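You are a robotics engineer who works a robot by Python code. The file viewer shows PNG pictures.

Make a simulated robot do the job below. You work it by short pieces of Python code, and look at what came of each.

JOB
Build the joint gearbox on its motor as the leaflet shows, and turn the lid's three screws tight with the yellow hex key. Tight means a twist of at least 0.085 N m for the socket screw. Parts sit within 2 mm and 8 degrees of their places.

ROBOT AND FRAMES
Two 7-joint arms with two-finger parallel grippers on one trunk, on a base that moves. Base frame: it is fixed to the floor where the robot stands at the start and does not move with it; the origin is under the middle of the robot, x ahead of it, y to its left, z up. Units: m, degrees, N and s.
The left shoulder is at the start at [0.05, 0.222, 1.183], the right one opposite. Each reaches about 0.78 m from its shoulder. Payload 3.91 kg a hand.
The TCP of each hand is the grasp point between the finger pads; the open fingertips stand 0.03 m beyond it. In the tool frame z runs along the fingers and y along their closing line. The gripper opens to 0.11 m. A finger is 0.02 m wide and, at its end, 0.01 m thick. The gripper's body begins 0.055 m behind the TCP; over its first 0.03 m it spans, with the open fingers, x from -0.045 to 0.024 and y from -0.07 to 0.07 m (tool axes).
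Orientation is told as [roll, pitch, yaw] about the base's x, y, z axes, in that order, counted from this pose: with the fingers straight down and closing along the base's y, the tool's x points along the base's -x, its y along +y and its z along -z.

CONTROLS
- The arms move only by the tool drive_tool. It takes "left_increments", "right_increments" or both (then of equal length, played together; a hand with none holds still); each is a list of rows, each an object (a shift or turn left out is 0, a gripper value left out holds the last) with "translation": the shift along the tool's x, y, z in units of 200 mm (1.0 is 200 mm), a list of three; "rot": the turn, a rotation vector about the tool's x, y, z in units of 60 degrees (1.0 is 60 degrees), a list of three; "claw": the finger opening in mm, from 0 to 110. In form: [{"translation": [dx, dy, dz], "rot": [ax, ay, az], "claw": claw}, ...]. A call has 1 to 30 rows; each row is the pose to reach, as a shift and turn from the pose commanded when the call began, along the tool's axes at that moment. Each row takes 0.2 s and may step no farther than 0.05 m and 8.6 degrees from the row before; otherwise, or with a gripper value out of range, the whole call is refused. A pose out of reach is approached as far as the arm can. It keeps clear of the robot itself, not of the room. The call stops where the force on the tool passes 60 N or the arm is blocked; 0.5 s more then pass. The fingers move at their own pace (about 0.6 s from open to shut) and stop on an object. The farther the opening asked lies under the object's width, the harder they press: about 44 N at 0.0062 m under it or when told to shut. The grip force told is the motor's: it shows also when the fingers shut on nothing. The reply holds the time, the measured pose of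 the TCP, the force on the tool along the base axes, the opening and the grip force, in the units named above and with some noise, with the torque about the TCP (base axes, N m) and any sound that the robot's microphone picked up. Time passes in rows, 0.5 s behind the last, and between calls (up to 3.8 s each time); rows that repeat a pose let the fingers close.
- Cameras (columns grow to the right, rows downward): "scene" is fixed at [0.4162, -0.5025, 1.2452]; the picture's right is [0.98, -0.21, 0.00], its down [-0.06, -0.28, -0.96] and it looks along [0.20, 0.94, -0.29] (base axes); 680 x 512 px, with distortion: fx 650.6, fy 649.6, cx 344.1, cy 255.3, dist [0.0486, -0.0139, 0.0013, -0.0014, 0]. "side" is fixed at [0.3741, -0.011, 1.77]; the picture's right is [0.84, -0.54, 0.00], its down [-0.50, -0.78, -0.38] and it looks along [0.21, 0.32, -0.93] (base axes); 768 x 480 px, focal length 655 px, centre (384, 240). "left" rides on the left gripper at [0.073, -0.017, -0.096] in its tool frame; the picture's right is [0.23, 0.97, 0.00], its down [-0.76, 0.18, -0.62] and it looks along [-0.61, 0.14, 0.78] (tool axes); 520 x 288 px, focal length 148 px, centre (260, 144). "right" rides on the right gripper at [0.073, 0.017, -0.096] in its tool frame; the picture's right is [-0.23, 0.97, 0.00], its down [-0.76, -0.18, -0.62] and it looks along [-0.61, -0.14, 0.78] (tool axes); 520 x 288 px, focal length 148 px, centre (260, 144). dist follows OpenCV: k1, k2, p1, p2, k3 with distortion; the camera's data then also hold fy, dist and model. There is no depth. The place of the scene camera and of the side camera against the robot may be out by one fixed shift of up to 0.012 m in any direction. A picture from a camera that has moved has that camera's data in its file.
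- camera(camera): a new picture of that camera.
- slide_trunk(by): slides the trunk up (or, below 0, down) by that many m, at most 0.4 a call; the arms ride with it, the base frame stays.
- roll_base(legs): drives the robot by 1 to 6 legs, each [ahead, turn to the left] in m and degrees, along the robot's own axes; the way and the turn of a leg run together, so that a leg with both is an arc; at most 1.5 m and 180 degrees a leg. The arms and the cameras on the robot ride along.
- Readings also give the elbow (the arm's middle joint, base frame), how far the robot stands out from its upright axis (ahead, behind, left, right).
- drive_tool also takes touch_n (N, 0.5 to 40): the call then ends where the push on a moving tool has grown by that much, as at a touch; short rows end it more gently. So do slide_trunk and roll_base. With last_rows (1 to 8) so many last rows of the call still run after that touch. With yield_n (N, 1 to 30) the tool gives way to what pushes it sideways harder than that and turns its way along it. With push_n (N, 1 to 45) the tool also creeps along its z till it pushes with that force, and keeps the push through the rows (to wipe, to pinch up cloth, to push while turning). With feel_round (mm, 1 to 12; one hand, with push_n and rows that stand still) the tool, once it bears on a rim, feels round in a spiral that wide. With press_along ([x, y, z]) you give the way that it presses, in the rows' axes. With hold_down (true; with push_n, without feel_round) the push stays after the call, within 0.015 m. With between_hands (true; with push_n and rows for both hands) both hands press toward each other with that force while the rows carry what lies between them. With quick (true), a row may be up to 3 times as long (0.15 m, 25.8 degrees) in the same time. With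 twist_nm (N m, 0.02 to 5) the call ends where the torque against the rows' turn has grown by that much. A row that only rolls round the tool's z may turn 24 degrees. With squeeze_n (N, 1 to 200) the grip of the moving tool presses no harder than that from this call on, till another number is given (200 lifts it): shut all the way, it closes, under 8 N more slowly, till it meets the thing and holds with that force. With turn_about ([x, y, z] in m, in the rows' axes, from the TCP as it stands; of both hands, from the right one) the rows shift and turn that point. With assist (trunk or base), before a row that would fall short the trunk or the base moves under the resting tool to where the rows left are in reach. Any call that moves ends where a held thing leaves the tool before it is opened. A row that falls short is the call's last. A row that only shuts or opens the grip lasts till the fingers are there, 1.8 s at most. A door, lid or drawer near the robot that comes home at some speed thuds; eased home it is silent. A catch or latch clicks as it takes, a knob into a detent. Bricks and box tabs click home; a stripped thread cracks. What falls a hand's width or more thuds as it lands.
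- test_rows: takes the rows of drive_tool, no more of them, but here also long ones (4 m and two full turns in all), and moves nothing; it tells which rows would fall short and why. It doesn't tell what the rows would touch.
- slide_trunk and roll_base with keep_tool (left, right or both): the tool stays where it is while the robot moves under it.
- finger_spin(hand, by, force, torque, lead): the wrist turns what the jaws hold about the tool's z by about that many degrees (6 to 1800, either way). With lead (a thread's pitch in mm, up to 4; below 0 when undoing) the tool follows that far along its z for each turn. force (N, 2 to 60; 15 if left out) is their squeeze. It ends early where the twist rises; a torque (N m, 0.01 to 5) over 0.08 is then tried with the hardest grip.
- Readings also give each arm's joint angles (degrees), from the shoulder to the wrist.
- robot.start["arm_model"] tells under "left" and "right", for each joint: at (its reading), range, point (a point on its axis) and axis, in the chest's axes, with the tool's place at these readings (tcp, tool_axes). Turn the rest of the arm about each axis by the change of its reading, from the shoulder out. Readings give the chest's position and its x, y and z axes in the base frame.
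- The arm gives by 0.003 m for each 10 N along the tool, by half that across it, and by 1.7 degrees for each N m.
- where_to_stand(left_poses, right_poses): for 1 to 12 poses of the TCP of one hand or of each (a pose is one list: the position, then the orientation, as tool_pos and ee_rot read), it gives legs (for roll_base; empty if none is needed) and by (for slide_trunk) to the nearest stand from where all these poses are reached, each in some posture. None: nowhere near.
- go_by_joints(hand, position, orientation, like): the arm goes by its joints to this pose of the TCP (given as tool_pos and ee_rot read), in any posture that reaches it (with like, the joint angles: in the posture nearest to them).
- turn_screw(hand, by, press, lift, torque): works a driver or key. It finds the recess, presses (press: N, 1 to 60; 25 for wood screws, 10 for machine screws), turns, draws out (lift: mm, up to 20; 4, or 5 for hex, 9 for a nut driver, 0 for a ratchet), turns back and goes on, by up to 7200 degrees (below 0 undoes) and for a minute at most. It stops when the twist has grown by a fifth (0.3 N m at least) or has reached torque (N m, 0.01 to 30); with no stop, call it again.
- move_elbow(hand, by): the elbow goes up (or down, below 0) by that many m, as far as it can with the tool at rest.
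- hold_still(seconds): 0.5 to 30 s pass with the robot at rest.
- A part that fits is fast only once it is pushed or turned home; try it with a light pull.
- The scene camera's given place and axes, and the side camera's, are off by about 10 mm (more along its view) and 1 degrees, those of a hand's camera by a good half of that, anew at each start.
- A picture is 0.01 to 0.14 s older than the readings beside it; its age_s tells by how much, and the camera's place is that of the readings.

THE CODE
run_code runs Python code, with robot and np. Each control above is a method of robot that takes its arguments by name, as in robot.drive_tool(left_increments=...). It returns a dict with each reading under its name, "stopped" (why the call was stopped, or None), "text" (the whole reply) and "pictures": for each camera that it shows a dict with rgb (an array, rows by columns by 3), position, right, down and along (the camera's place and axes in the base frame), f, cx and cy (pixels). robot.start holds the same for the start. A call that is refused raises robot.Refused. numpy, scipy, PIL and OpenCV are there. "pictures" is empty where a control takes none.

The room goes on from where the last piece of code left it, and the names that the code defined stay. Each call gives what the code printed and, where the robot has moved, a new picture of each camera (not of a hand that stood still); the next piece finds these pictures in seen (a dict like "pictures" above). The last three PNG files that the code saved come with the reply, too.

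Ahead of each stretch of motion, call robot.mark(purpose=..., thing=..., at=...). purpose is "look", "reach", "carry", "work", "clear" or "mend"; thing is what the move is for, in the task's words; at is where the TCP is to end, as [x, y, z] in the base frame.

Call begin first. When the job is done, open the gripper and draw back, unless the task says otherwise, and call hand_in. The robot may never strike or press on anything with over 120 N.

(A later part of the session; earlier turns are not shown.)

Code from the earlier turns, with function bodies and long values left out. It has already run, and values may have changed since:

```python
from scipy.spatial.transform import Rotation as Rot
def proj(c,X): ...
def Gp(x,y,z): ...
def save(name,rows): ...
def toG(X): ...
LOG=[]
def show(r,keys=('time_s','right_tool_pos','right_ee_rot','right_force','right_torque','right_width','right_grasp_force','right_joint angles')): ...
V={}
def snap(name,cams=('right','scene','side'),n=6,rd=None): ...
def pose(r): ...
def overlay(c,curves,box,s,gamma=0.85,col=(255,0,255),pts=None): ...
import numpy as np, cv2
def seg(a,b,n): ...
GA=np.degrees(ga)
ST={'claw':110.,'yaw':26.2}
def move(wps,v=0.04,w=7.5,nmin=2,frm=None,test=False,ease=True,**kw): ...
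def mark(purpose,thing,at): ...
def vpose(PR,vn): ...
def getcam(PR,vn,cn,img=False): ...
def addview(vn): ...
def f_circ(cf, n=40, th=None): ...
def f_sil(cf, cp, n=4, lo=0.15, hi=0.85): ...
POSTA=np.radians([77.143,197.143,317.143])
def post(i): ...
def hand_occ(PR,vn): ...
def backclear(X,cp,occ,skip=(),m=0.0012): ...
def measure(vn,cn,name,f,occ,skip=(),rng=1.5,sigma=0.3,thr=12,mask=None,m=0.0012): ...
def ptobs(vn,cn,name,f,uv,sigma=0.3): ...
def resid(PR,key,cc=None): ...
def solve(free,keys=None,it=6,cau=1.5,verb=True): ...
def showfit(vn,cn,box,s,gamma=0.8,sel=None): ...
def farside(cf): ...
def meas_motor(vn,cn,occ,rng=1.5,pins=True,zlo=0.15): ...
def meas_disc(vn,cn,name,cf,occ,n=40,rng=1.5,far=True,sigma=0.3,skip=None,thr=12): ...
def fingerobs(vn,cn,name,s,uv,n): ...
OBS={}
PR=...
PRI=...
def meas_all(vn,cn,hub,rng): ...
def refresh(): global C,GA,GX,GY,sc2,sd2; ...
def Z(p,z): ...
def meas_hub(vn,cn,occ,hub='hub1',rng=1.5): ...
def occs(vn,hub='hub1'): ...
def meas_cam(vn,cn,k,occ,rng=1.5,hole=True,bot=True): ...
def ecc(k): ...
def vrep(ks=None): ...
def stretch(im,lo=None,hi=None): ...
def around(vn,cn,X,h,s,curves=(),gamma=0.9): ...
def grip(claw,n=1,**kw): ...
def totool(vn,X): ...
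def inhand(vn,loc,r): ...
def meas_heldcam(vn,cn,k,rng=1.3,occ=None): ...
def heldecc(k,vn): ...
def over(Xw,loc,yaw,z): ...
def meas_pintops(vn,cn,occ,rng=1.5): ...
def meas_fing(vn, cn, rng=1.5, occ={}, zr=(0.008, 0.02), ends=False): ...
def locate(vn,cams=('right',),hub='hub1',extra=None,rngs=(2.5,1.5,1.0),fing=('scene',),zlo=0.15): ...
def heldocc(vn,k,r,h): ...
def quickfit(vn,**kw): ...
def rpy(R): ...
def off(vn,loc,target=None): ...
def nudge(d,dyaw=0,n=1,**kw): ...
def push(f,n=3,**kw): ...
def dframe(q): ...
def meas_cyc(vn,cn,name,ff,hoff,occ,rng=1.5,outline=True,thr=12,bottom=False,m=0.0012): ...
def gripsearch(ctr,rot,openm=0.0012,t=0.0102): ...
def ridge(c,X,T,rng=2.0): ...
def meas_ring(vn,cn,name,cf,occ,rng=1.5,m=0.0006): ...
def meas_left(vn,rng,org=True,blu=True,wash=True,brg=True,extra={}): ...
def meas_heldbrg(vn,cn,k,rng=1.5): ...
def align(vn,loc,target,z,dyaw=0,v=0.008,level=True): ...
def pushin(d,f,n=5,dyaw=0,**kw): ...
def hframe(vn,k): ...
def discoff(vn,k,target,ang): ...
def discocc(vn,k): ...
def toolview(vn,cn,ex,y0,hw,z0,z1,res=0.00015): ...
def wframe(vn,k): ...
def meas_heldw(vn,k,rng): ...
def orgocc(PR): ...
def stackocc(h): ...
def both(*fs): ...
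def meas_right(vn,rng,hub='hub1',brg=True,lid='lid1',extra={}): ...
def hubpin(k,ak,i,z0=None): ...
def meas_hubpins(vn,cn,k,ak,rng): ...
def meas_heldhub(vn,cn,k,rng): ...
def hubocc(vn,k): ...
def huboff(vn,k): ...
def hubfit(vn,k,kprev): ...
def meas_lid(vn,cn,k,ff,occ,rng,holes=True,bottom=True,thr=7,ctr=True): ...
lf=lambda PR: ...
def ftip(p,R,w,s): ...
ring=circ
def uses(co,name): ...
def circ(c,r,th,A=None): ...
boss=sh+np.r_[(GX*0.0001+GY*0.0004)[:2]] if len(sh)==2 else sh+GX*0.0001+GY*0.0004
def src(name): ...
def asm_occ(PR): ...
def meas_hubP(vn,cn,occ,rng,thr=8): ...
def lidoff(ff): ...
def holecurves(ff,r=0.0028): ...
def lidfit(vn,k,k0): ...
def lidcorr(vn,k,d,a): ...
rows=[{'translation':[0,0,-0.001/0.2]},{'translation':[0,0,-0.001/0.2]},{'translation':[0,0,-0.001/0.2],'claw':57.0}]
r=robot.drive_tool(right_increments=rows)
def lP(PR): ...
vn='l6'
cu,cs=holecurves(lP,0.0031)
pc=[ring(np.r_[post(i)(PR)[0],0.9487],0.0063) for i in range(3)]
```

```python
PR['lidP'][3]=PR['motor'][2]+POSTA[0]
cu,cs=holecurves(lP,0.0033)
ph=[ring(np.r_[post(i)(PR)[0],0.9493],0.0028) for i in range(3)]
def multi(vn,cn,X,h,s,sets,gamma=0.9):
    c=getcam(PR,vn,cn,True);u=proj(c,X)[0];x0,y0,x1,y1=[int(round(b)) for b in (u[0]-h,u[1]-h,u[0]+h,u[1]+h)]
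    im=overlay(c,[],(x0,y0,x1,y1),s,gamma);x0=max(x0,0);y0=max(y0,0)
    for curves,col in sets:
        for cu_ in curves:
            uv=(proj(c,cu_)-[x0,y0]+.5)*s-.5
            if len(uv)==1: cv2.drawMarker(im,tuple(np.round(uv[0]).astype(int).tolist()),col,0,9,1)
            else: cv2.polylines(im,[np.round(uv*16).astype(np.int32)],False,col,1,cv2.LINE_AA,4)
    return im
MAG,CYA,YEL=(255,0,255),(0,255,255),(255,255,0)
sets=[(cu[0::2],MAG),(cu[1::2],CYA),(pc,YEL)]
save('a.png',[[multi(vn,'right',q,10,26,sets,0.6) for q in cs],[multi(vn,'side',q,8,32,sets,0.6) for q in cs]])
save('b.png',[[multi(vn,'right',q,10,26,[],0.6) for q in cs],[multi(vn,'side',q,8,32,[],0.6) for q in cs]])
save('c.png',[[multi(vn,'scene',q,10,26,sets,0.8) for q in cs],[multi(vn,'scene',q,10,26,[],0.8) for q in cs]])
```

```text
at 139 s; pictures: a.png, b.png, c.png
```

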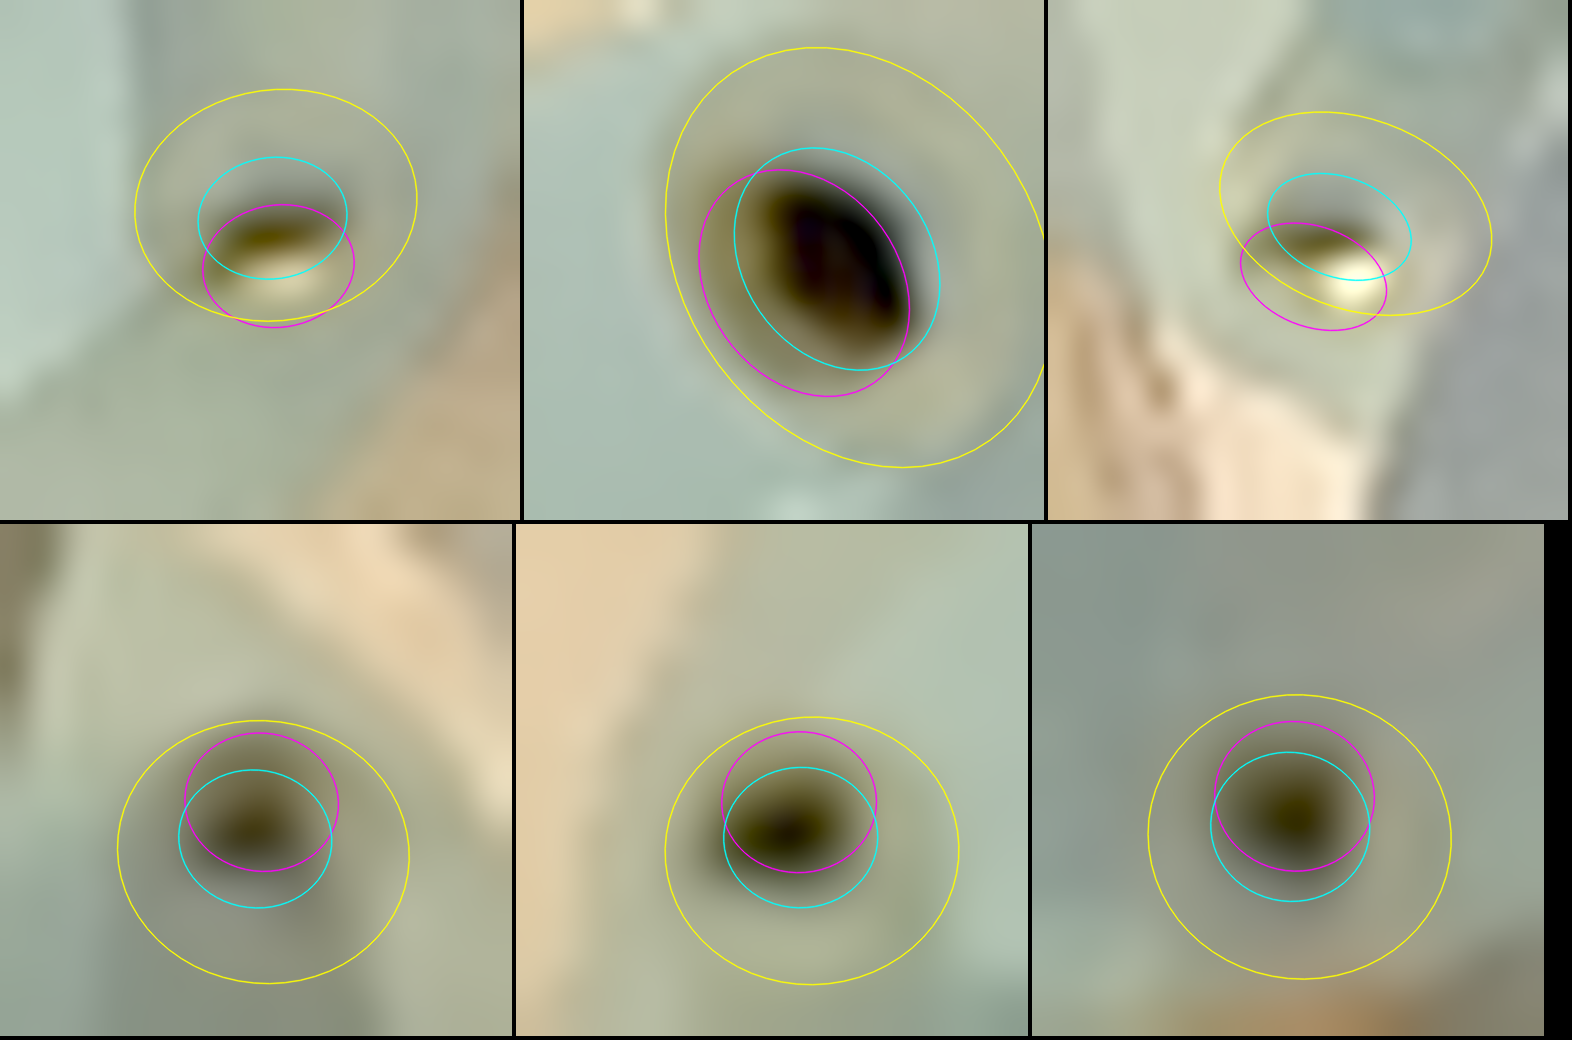

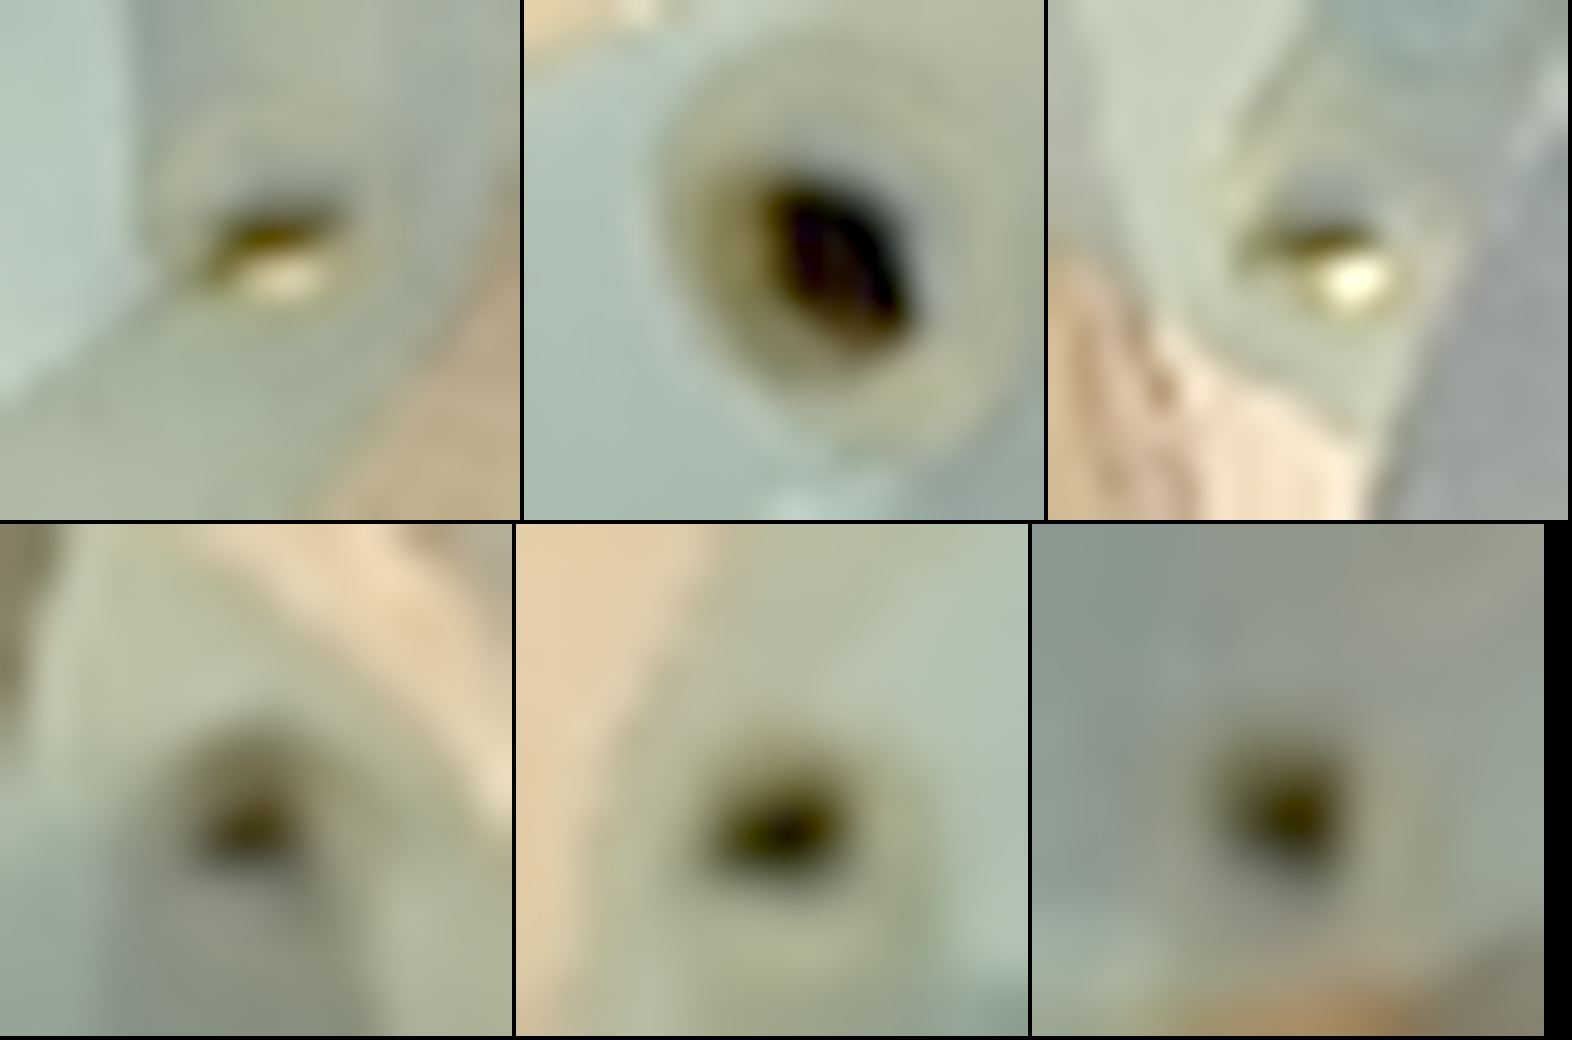

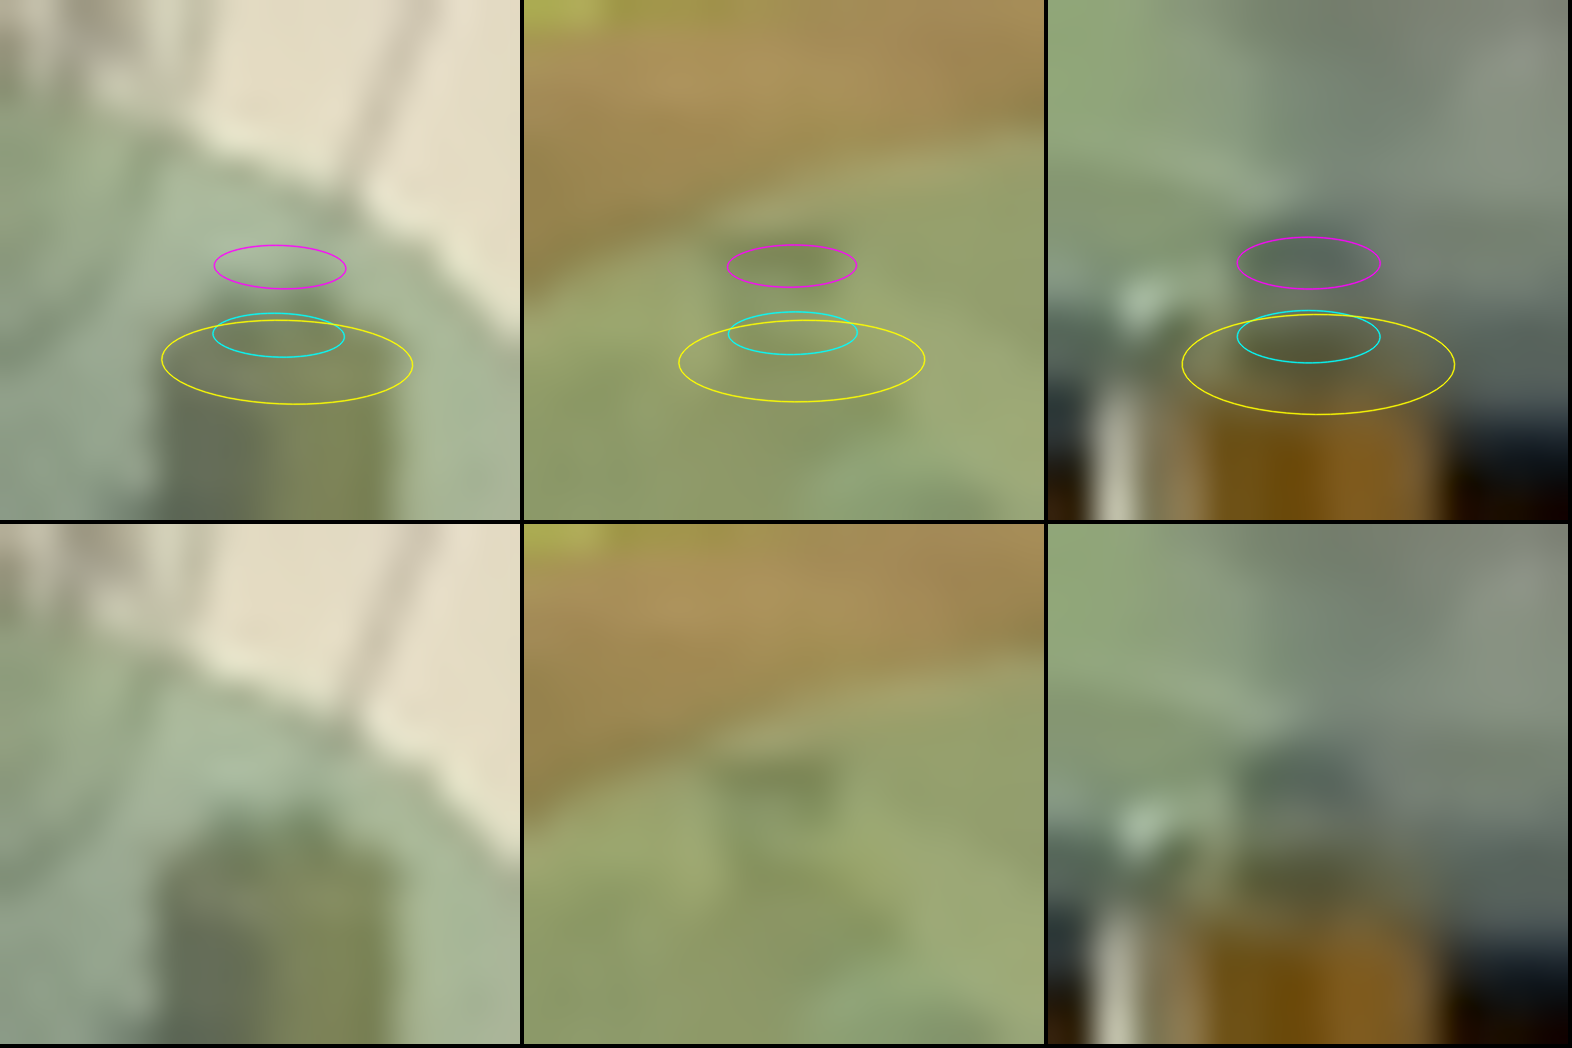

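```python
S=[PR['scr%d'%i] for i in (1,2,3)]
save('a.png',[[around(v_,'right',q,20,10,gamma=0.55) for q in S] for v_ in ('l1','lg')]+[[around('l1',cn,S[1],45,7,gamma=0.6) for cn in ('scene','side')]])
K0=Gp(0.066,0.104,0.92)
save('b.png',[[around('l6','scene',K0,48,8,gamma=0.8),around('l1','side',K0,36,10,gamma=0.8)]])
for v_ in V:
    if 'right' in V[v_] and 'v_'+v_ in PR:
        c=getcam(PR,v_,'right');u=proj(c,K0)[0];dist=np.linalg.norm(K0-c['position']);u2=proj(c,S[1])[0]
        ok=lambda u,X:0<u[0]<520 and 0<u[1]<200 and (X-c['position'])@c['along']>0
        print(v_,np.round(u) if ok(u,K0) else '-',round(dist,3),np.round(u2) if ok(u2,S[1]) else '-',round(np.linalg.norm(S[1]-c['position']),3))
```

```text
stand [193. 125.] 0.392 [93. 58.] 0.488
pre1 [408. 133.] 0.199 [191. 124.] 0.2
start [385. 146.] 0.519 [301. 125.] 0.421
push [481. 133.] 0.161 [154. 118.] 0.158
g1 [499. 149.] 0.162 [156. 131.] 0.152
c1 [183. 146.] 0.233 - 0.269
c2 [167. 132.] 0.22 - 0.256
c2b [168. 132.] 0.22 - 0.256
c3 [166. 132.] 0.222 - 0.258
c4 [154. 148.] 0.202 - 0.236
b1 - 0.311 - 0.41
b1g - 0.302 - 0.402
b2 [287. 175.] 0.249 [165. 165.] 0.338
b3 [286. 182.] 0.238 [158. 171.] 0.329
b4 [288. 188.] 0.232 [156. 176.] 0.324
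o1 - 0.418 - 0.535
og - 0.415 - 0.532
o2 [319. 164.] 0.249 [215. 188.] 0.362
o3 [326. 178.] 0.233 [212. 199.] 0.347
o4 [327. 182.] 0.229 - 0.344
w1 - 0.286 - 0.398
wg - 0.282 - 0.395
w2 [299. 171.] 0.245 [184. 177.] 0.346
w3 [301. 179.] 0.236 [181. 184.] 0.338
w4 [303. 183.] 0.231 [180. 187.] 0.334
r1 [349. 179.] 0.156 [100. 110.] 0.195
rg [362. 198.] 0.147 [ 83. 118.] 0.184
r2 [223. 171.] 0.249 [68. 59.] 0.303
r3 [217. 181.] 0.235 [42. 55.] 0.288
d1 [478. 193.] 0.261 [269.  81.] 0.127
dg - 0.253 [266.  87.] 0.11
d2 [314. 163.] 0.24 [208. 186.] 0.354
d3 [317. 169.] 0.237 [208. 190.] 0.351
d4 [319. 174.] 0.231 [206. 194.] 0.346
u1 [414. 184.] 0.285 - 0.492
ug - 0.277 - 0.484
u2 [316. 166.] 0.248 [211. 188.] 0.361
u3 [319. 176.] 0.235 [208. 196.] 0.35
h1 [400. 136.] 0.195 [207. 163.] 0.235
hg [421. 154.] 0.182 [202. 176.] 0.219
h2 [311. 152.] 0.258 [212. 176.] 0.37
h3 [313. 155.] 0.255 [212. 179.] 0.366
h4 [317. 166.] 0.239 [208. 187.] 0.352
l1 - 0.114 [71. 82.] 0.213
l2 - 0.103 [49. 84.] 0.204
lg - 0.102 [49. 84.] 0.204
l3 [296. 153.] 0.244 [209. 185.] 0.384
l4 [299. 154.] 0.241 [210. 186.] 0.381
l5 [299. 155.] 0.24 [210. 187.] 0.381
l6 [299. 155.] 0.24 [210. 187.] 0.381
at 139 s; pictures: a.png, b.png
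```

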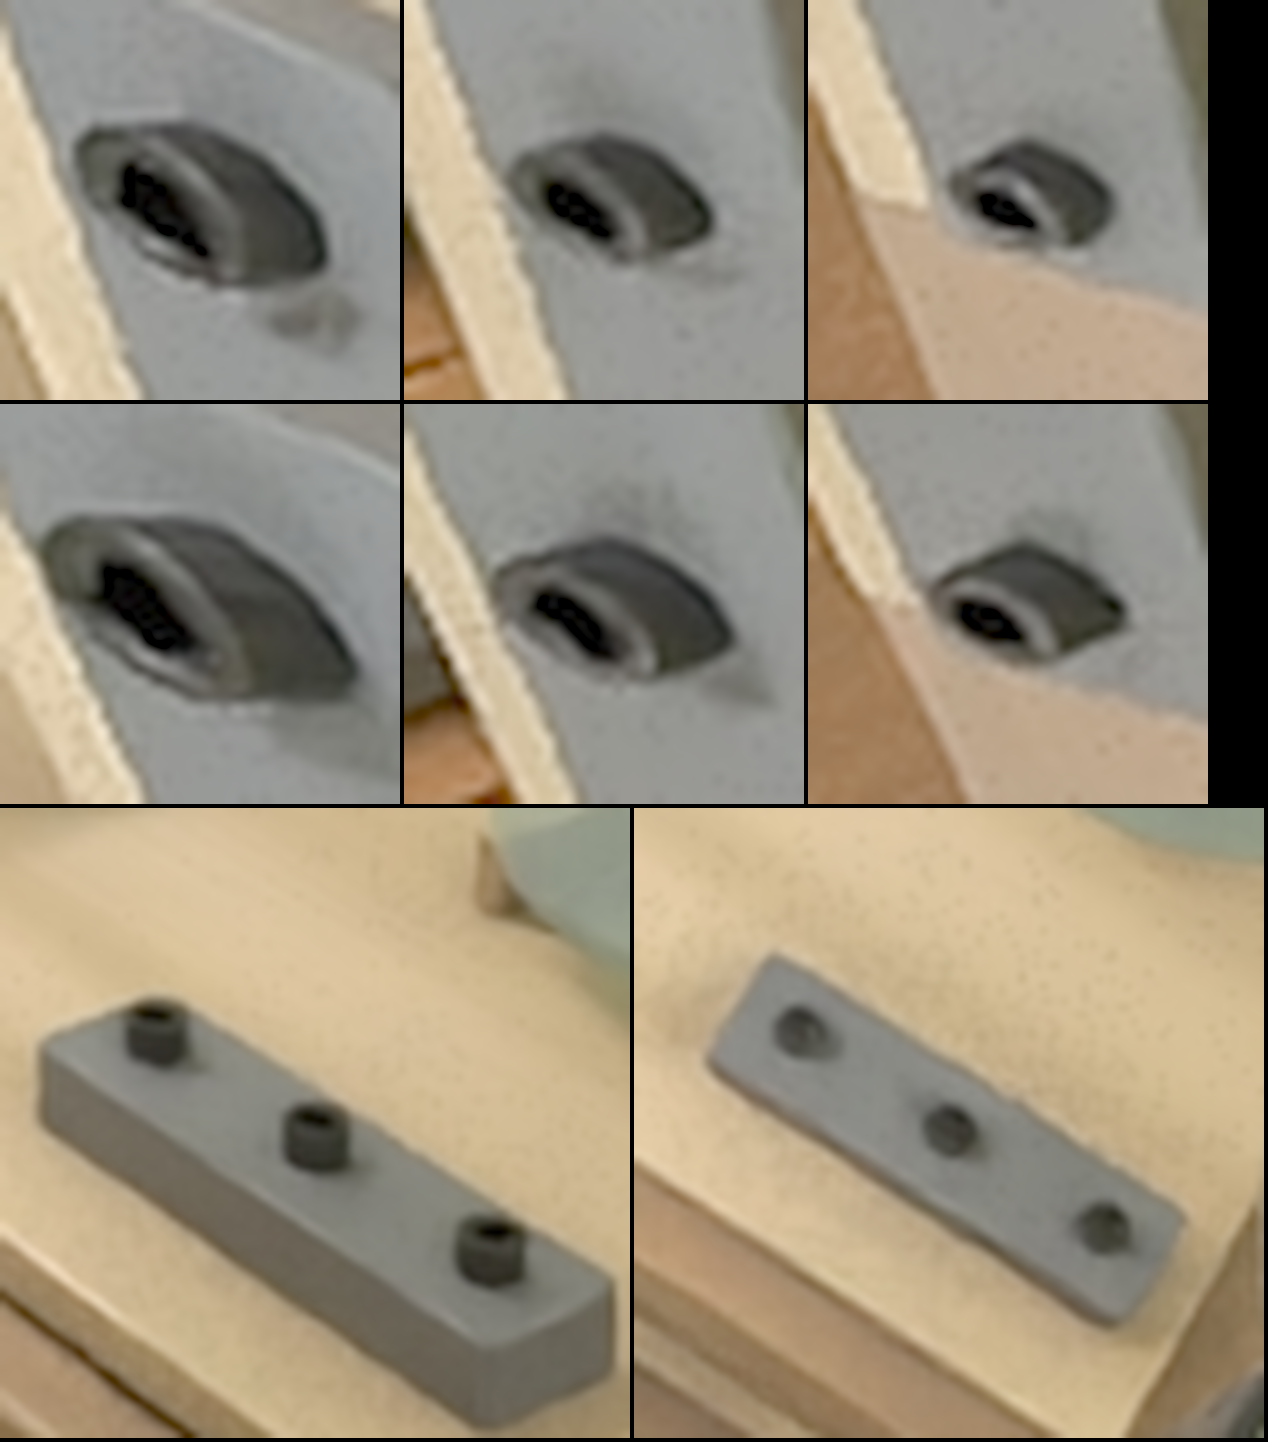

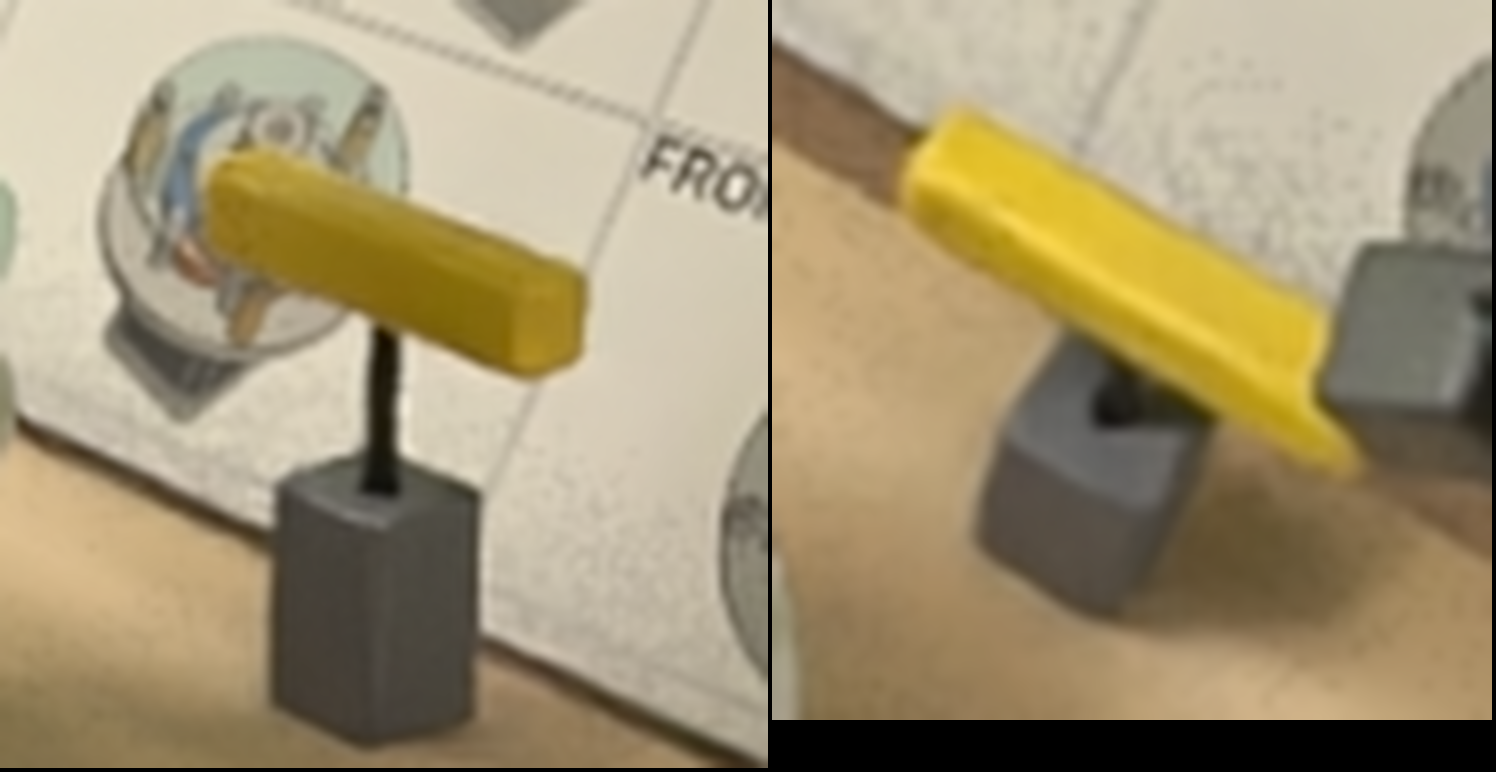

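```python
for i in (1,2,3): PR['s%d'%i]=PR['scr%d'%i][:2].copy()
PR['sd']=np.array([0.0048,0.8822,0.8762,0.0026])  # head R, top z, bottom z, socket R
def meas_head(vn,cn,k,cf,occ,rng,sock=True,thr=10,bot=True):
    # cf(PR)->(xy,r,z0,z1)
    cp=getcam(PR,vn,cn)['position']
    top=lambda PR:(np.r_[cf(PR)[0],cf(PR)[3]],cf(PR)[1]-0.0002);bt=lambda PR:(np.r_[cf(PR)[0],cf(PR)[2]],cf(PR)[1]);fs=farside(top)
    measure(vn,cn,k+'s',f_sil(cf,cp,3,0.25,0.75),occ,(),rng,0.3,thr)
    measure(vn,cn,k+'t',f_circ(top,16),occ,(),rng,0.4,thr,mask=fs)
    if bot: measure(vn,cn,k+'b',f_circ(bt,16),occ,(),rng,0.35,thr,mask=lambda X,c:~fs(X,c))
    if sock: measure(vn,cn,k+'k',f_circ(lambda PR:(top(PR)[0],PR['sd'][3]),12),occ,(),min(rng,1.2),0.5,thr)
scf=lambda i:(lambda PR:(PR['s%d'%i],PR['sd'][0],PR['sd'][2],PR['sd'][1]))
SV=[('d1','right'),('dg','right'),('push','right'),('g1','right'),('l1','right'),('lg','right'),('r1','right'),('rg','right'),('l1','scene'),('l1','side')]
for rng in (2,1.3,1.0):
    for v_,cn in SV:
        for i in (1,2,3): meas_head(v_,cn,'S%d'%i,scf(i),hand_occ(PR,v_) if cn=='right' else {},rng,sock=(cn=='right'))
    solve(['s1','s2','s3','sd'],verb=(rng==1.0))
def headcur(cf):
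    xy,r,z0,z1=cf(PR);return [ring(np.r_[xy,z0],r),ring(np.r_[xy,z1],r),ring(np.r_[xy,z1],PR['sd'][3])]
ims=[[around(v_,cn,np.r_[PR['s%d'%i],.88],12,10,headcur(scf(i)),gamma=0.6) for v_,cn in SV[:5]+SV[-2:]] for i in (1,2,3)]
save('a.png',ims+[[around(v_,cn,np.r_[PR['s%d'%i],.88],12,10,gamma=0.5) for v_,cn in SV[:5]+SV[-2:]] for i in (1,2,3)])
print([np.round(toG(Z(PR['s%d'%i],0))*1e3,1) for i in (1,2,3)])
```

```text
n 853 mad 0.74
   s1 [0.6101 0.0717] +- [0.02 0.04]
   s2 [0.6234 0.0405] +- [0.03 0.05]
   s3 [0.6368 0.0094] +- [0.03 0.05]
   sd [0.0049 0.8824 0.8767 0.0029] +- [0.02 0.04 0.06 0.03]
[array([187.6, -59.2,   0. ]), array([221.6, -59.1,   0. ]), array([255.4, -59. ,   0. ])]
at 139 s; pictures: a.png
```

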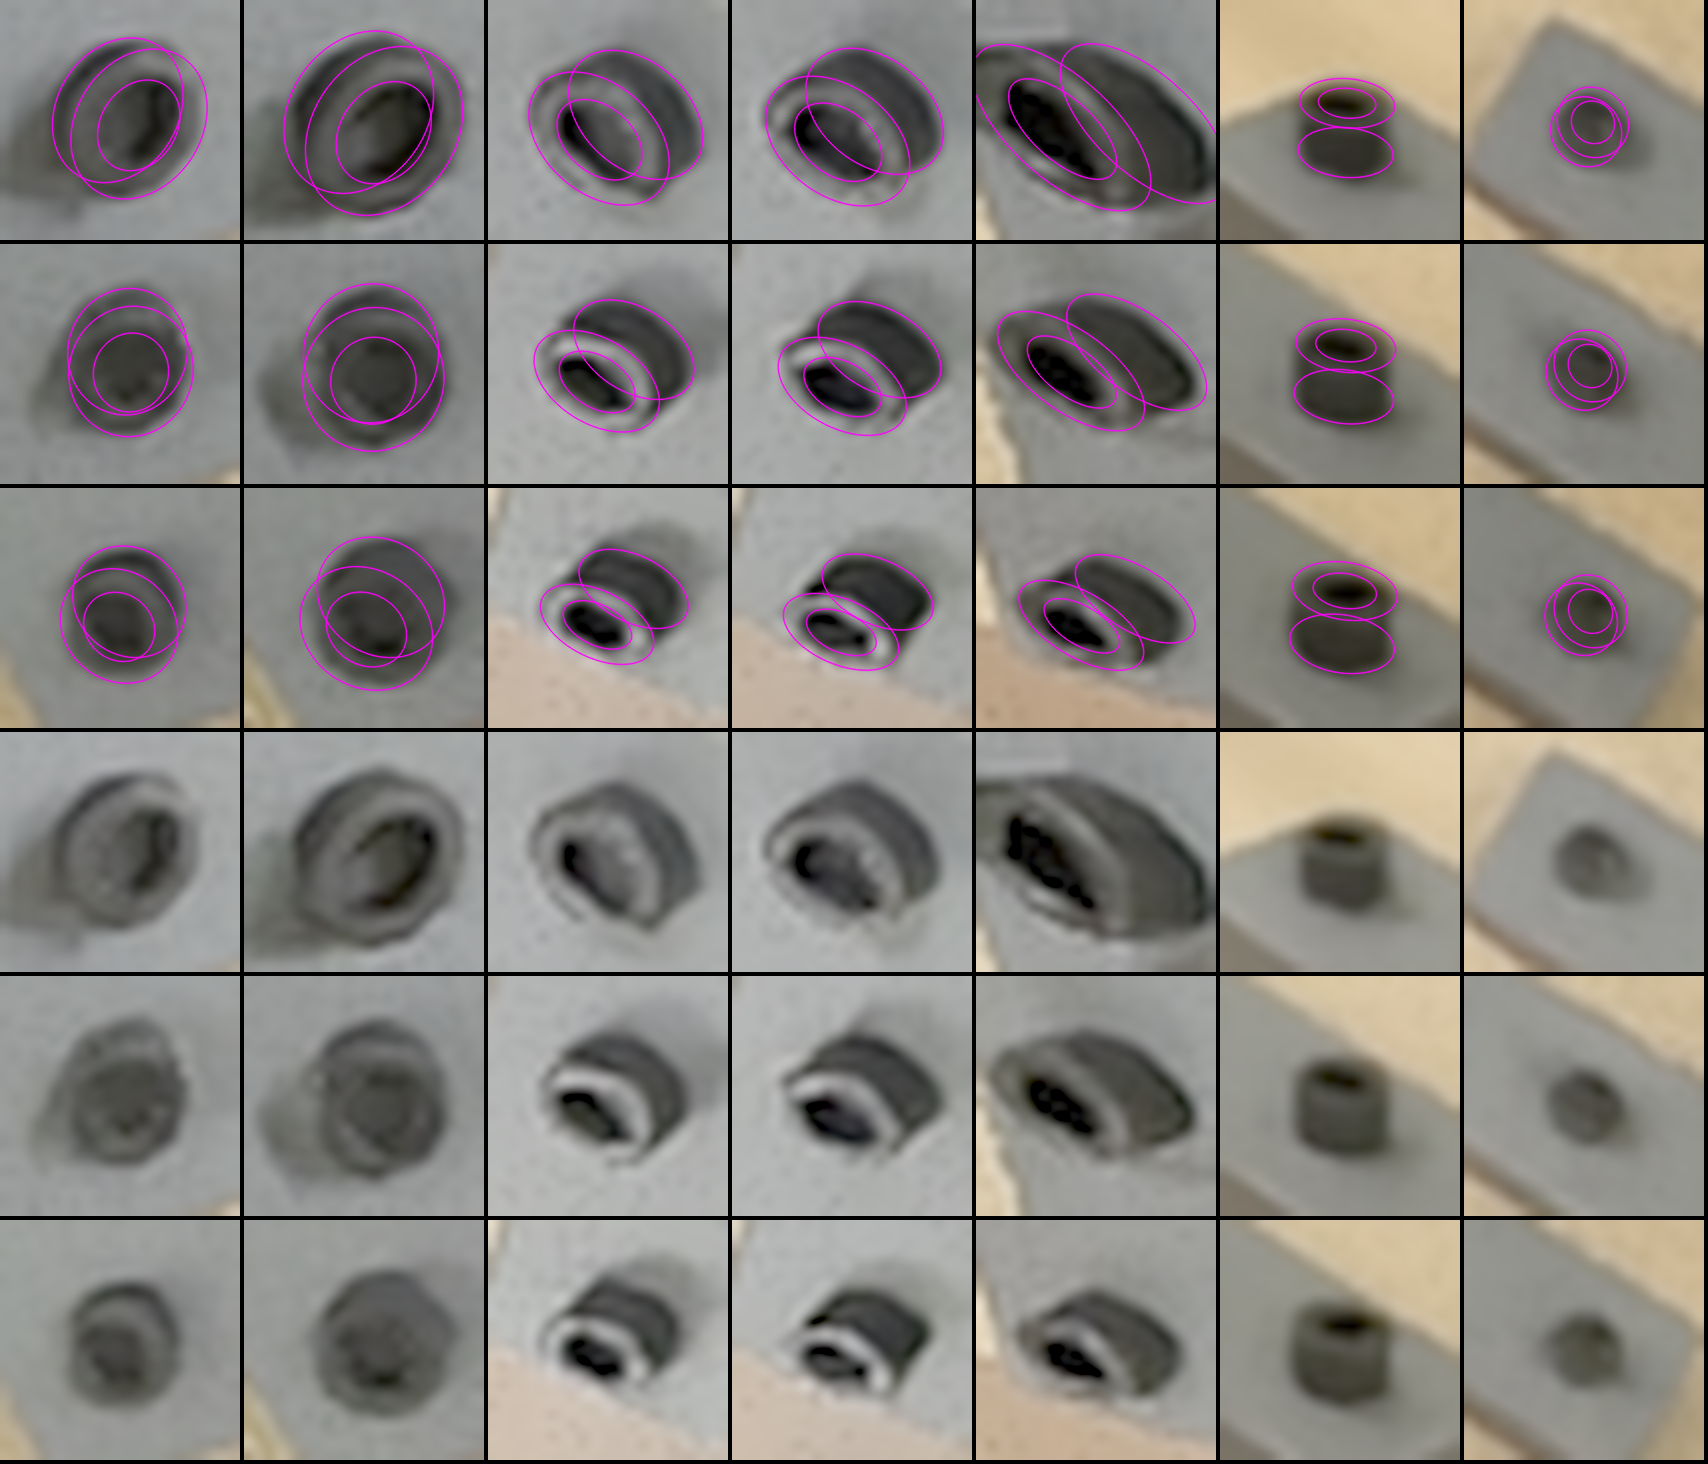

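```python
PR['hold']=np.r_[PR['s2'],0.8765,GA if abs(GA)<4 else np.radians(GA),0.048,0.0135]
def hedge(e):
    def f(PR):
        q=PR['hold'];u=np.array([np.cos(q[3]),np.sin(q[3]),0]);v=np.array([-u[1],u[0],0]);c=q[:3];L,W_=q[4],q[5]
        a,b,n={0:(c+v*W_-u*(L-.004),c+v*W_+u*(L-.004),14),1:(c-v*W_-u*(L-.004),c-v*W_+u*(L-.004),14),2:(c+u*L-v*(W_-.003),c+u*L+v*(W_-.003),5),3:(c-u*L-v*(W_-.003),c-u*L+v*(W_-.003),5)}[e]
        return seg(a,b,n)
    return f
def meas_holder(vn,cn,occ,rng):
    q=PR['hold'];u=np.array([np.cos(q[3]),np.sin(q[3]),0]);v=np.array([-u[1],u[0],0]);cp=getcam(PR,vn,cn)['position']-q[:3]
    for e,(nn,h) in enumerate(((v,q[5]),(-v,q[5]),(u,q[4]),(-u,q[4]))):
        OBS.pop((vn,cn,'H%d'%e),None)
        if cp@nn<h-0.004: measure(vn,cn,'H%d'%e,hedge(e),occ,(),rng,0.35,12)
def socc(ids): return {'S%d'%i:(PR['s%d'%i][0],PR['s%d'%i][1],0.005,0.8765,0.8825) for i in ids}
for rng in (3,2,1.2):
    for v_,cn in SV:
        o=hand_occ(PR,v_) if cn=='right' else {}
        o.update(socc((1,2,3)));meas_holder(v_,cn,o,rng)
    PRI['hold']=(np.r_[PR['s2'],0.8765,PR['hold'][3],0.048,0.0135],np.array([.0005,.0005,.0005,.01,.003,.003]))
    solve(['hold'],verb=(rng==1.2))
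hc_=[hedge(e)(PR)[0] for e in range(4)]
save('a.png',[[around(v_,cn,PR['hold'][:3],75,3,hc_,gamma=0.8) for v_,cn in SV[:4]],[around(v_,cn,PR['hold'][:3],75,3,hc_,gamma=0.8) for v_,cn in SV[4:6]+SV[-2:]]])
```

```text
n 168 mad 0.83
   hold [ 0.6233  0.0406  0.8772 -1.1684  0.0464  0.0125] +- [0.04 0.07 0.1  1.14 0.09 0.06]
at 139 s; pictures: a.png
```

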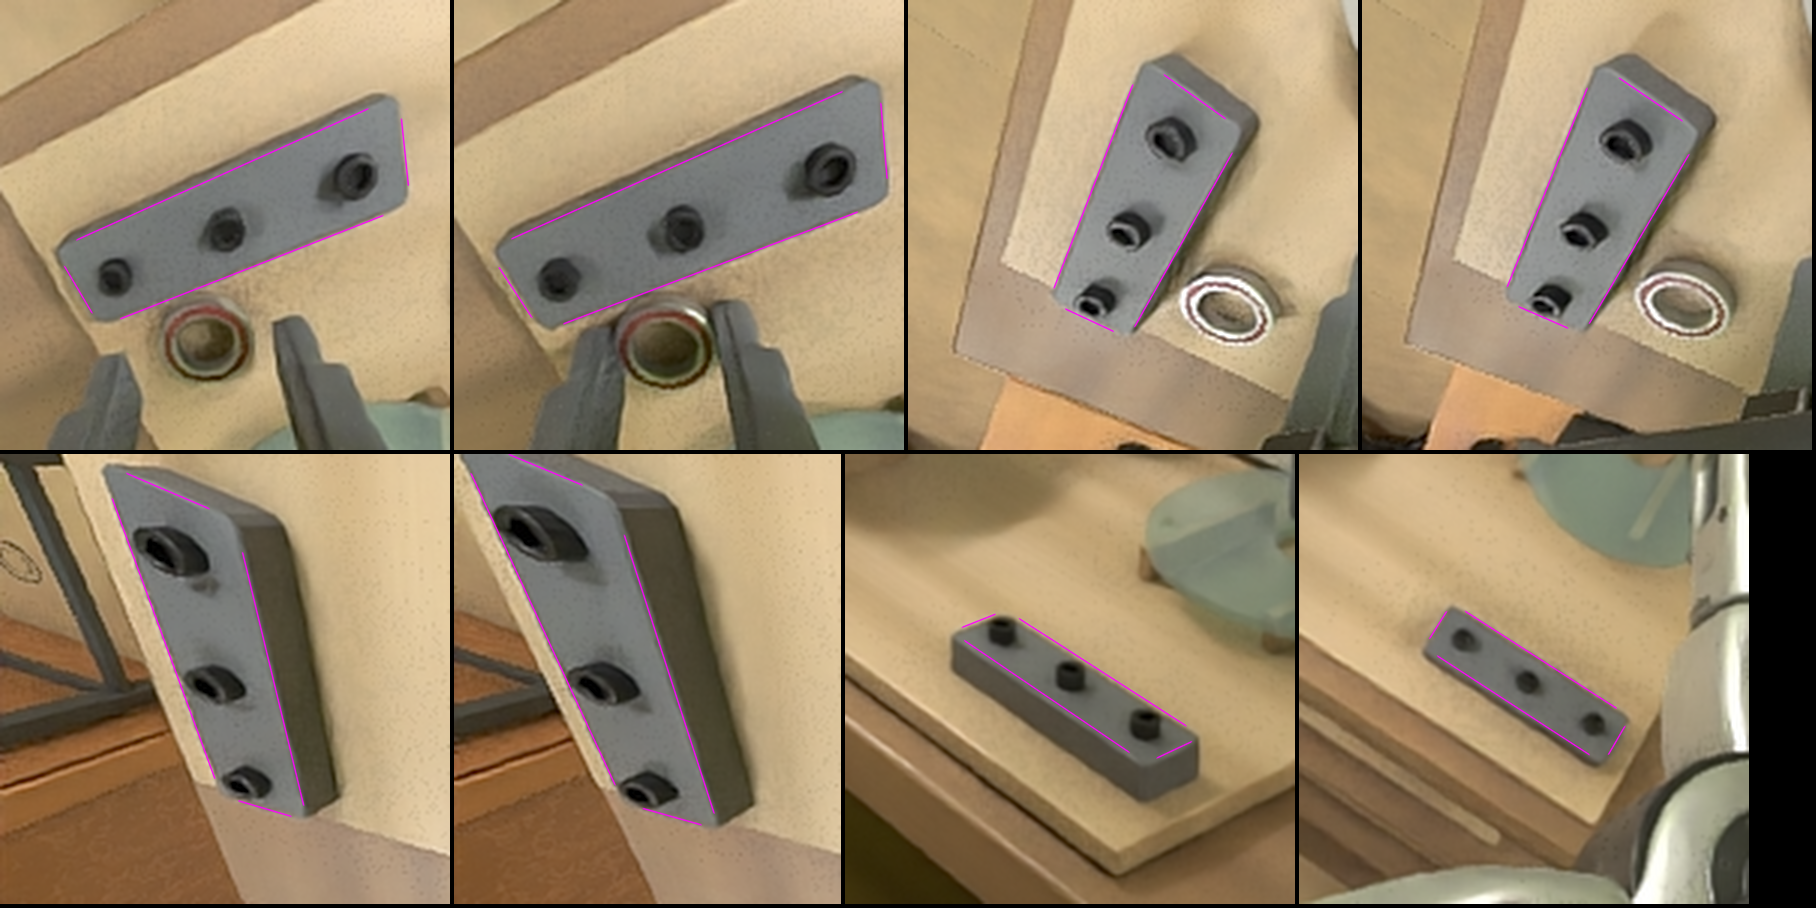

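```python
YS=-13.
p,R=pose(LOG[-1])
tgt=Z(PR['s1'],0.9175)
mark('reach','screw',Z(tgt,0.908))
D=tgt-p
r=move([(Z(p,1.012),-48,57),(Z(p+D*0.1,1.02),-45,52),(Z(p+D*0.6,1.005),-25,28),(Z(p+D*0.97,0.955),-14,20),(tgt,YS,20)],frm=(p-[0,0,0.001],R))
def scrfit(vn,ids,i,init=None):
    snap(vn,('right','scene'));addview(vn)
    if init is not None: PR['v_'+vn]=PR['v_'+init].copy()
    for rng in (3,2,1.2,1.0):
        o=hand_occ(PR,vn)
        for j in ids: meas_head(vn,'right','S%d'%j,scf(j),o,rng)
        o.update(socc(ids));meas_holder(vn,'right',o,rng)
        meas_fing(vn,'scene',rng,{})
        solve(['v_'+vn],verb=False)
    vrep([vn]);t=totool(vn,np.r_[PR['s%d'%i],PR['sd'][1]]);print('head top in tool',np.round(t*1e3,2),rpy(vpose(PR,vn)[1]))
    p,R=vpose(PR,vn);w=V[vn]['r']['right_width'];X=np.r_[PR['s%d'%i],.885]
    cu=headcur(scf(i))+[ftip(p,R,w,-1),ftip(p,R,w,1)]
    save('a.png',[[showfit(vn,'right',(190,60,330,190),6),around(vn,'scene',X,26,15,cu)]])
    return t
t=scrfit('s1a',(1,2,3),1)
```

```text
None | time_s=141.3 tool_pos=[0.6059, 0.0722, 0.916] ee_rot=[0.2, -0.1, -13.1] force=[-0.4, -0.1, -0.5] torque=[0.01, 0.02, 0.02] width=0.0199 grasp_force=0.0 joint angles=[71.7, 75.4, -85.8, 116.8, -100.3, 79.9, -98.5]
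    ["right joints allow a turn about the tool's z of: [270.0, -70.0]"]
s1a fit-reading [0.58 1.76 1.37] fit-given [-0.78  0.28  2.32] rot [ 0.   -0.01  0.02]
head top in tool [-3.92 -1.43 34.94] [  0.14  -0.16 -13.15]
at 141 s; pictures: scene, right, side, a.png
```

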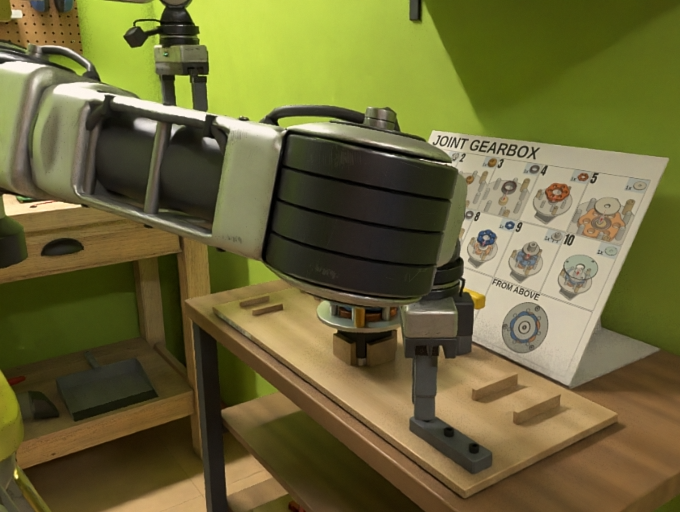

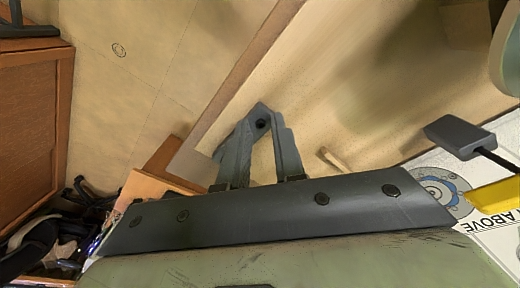

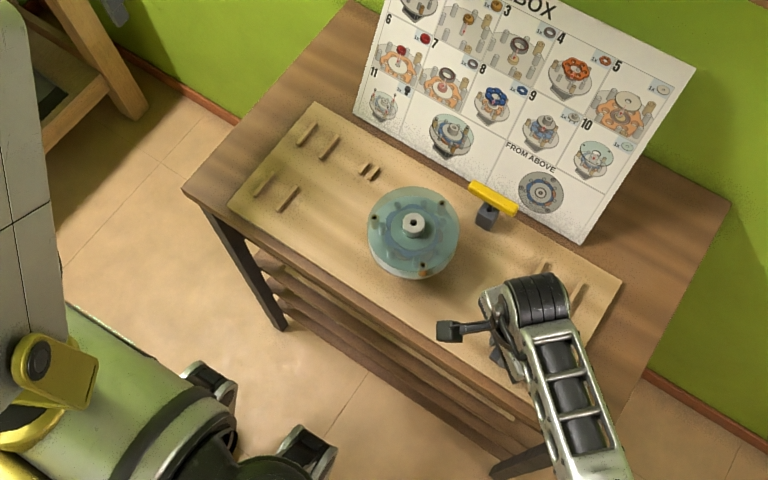

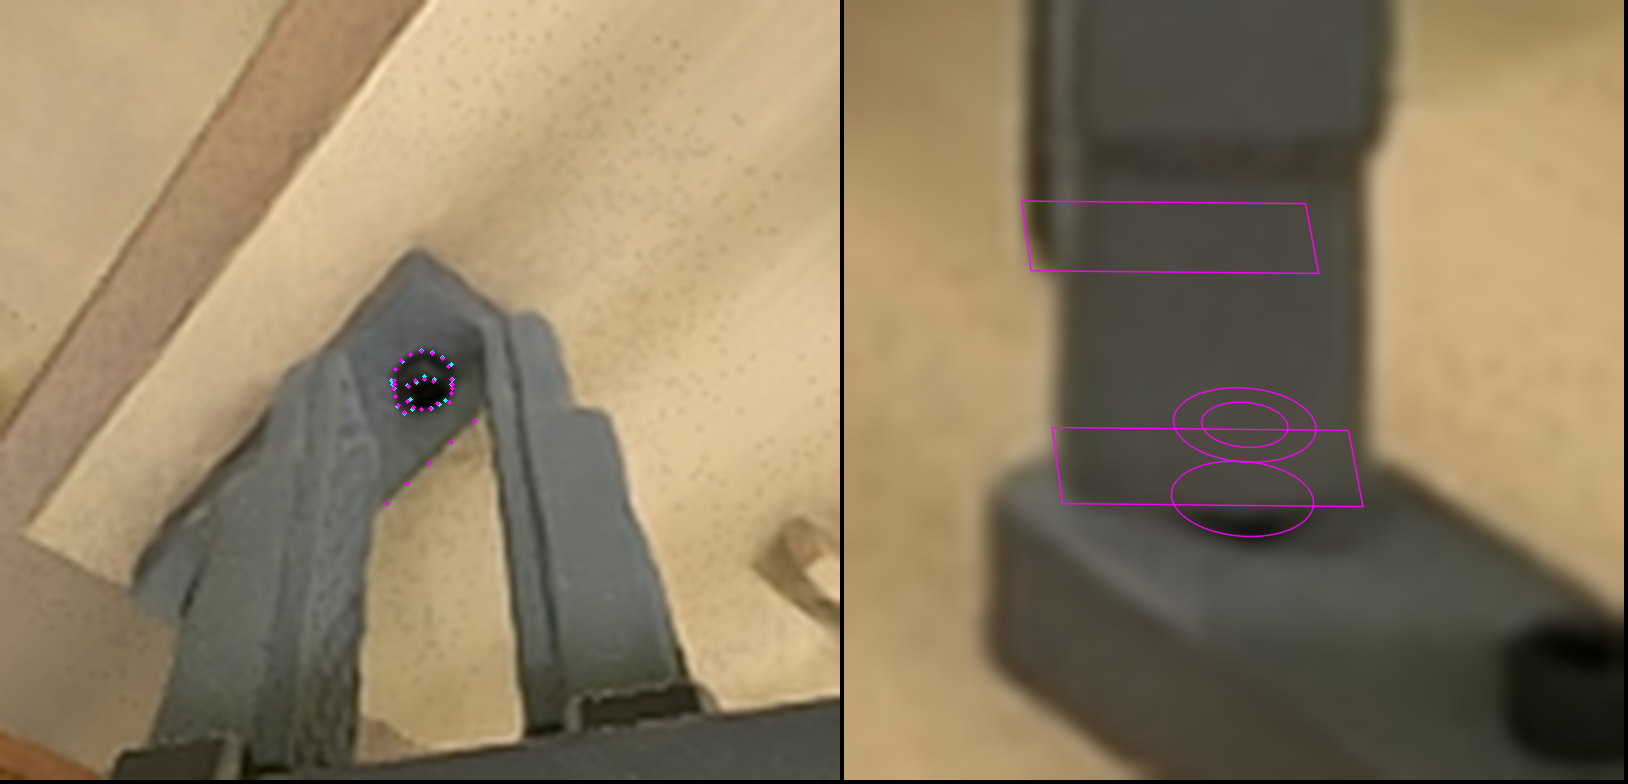

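```python
p,R=vpose(PR,'s1a')
d=R@np.array([t[0]*0.88,t[1]*0.88,0]);d[2]=-(t[2]-0.0256)
r=nudge(d,n=2)
t=scrfit('s1b',(1,2,3),1,'s1a')
```

```text
None | time_s=142.0 tool_pos=[0.6126, 0.072, 0.9068] ee_rot=[0.2, -0.1, -13.1] force=[0.7, -0.2, -0.3] torque=[0.0, 0.01, 0.02] width=0.0199 grasp_force=0.0 joint angles=[70.8, 74.8, -86.2, 115.0, -101.0, 78.6, -99.6]
    ["right joints allow a turn about the tool's z of: [270.0, -70.0]"]
s1b fit-reading [-0.2   0.2   0.84] fit-given [-0.35 -0.79  0.72] rot [-0.   -0.    0.02]
head top in tool [ 2.22 -1.07 25.19] [  0.24  -0.14 -13.03]
at 142 s; pictures: scene, right, side, a.png
```

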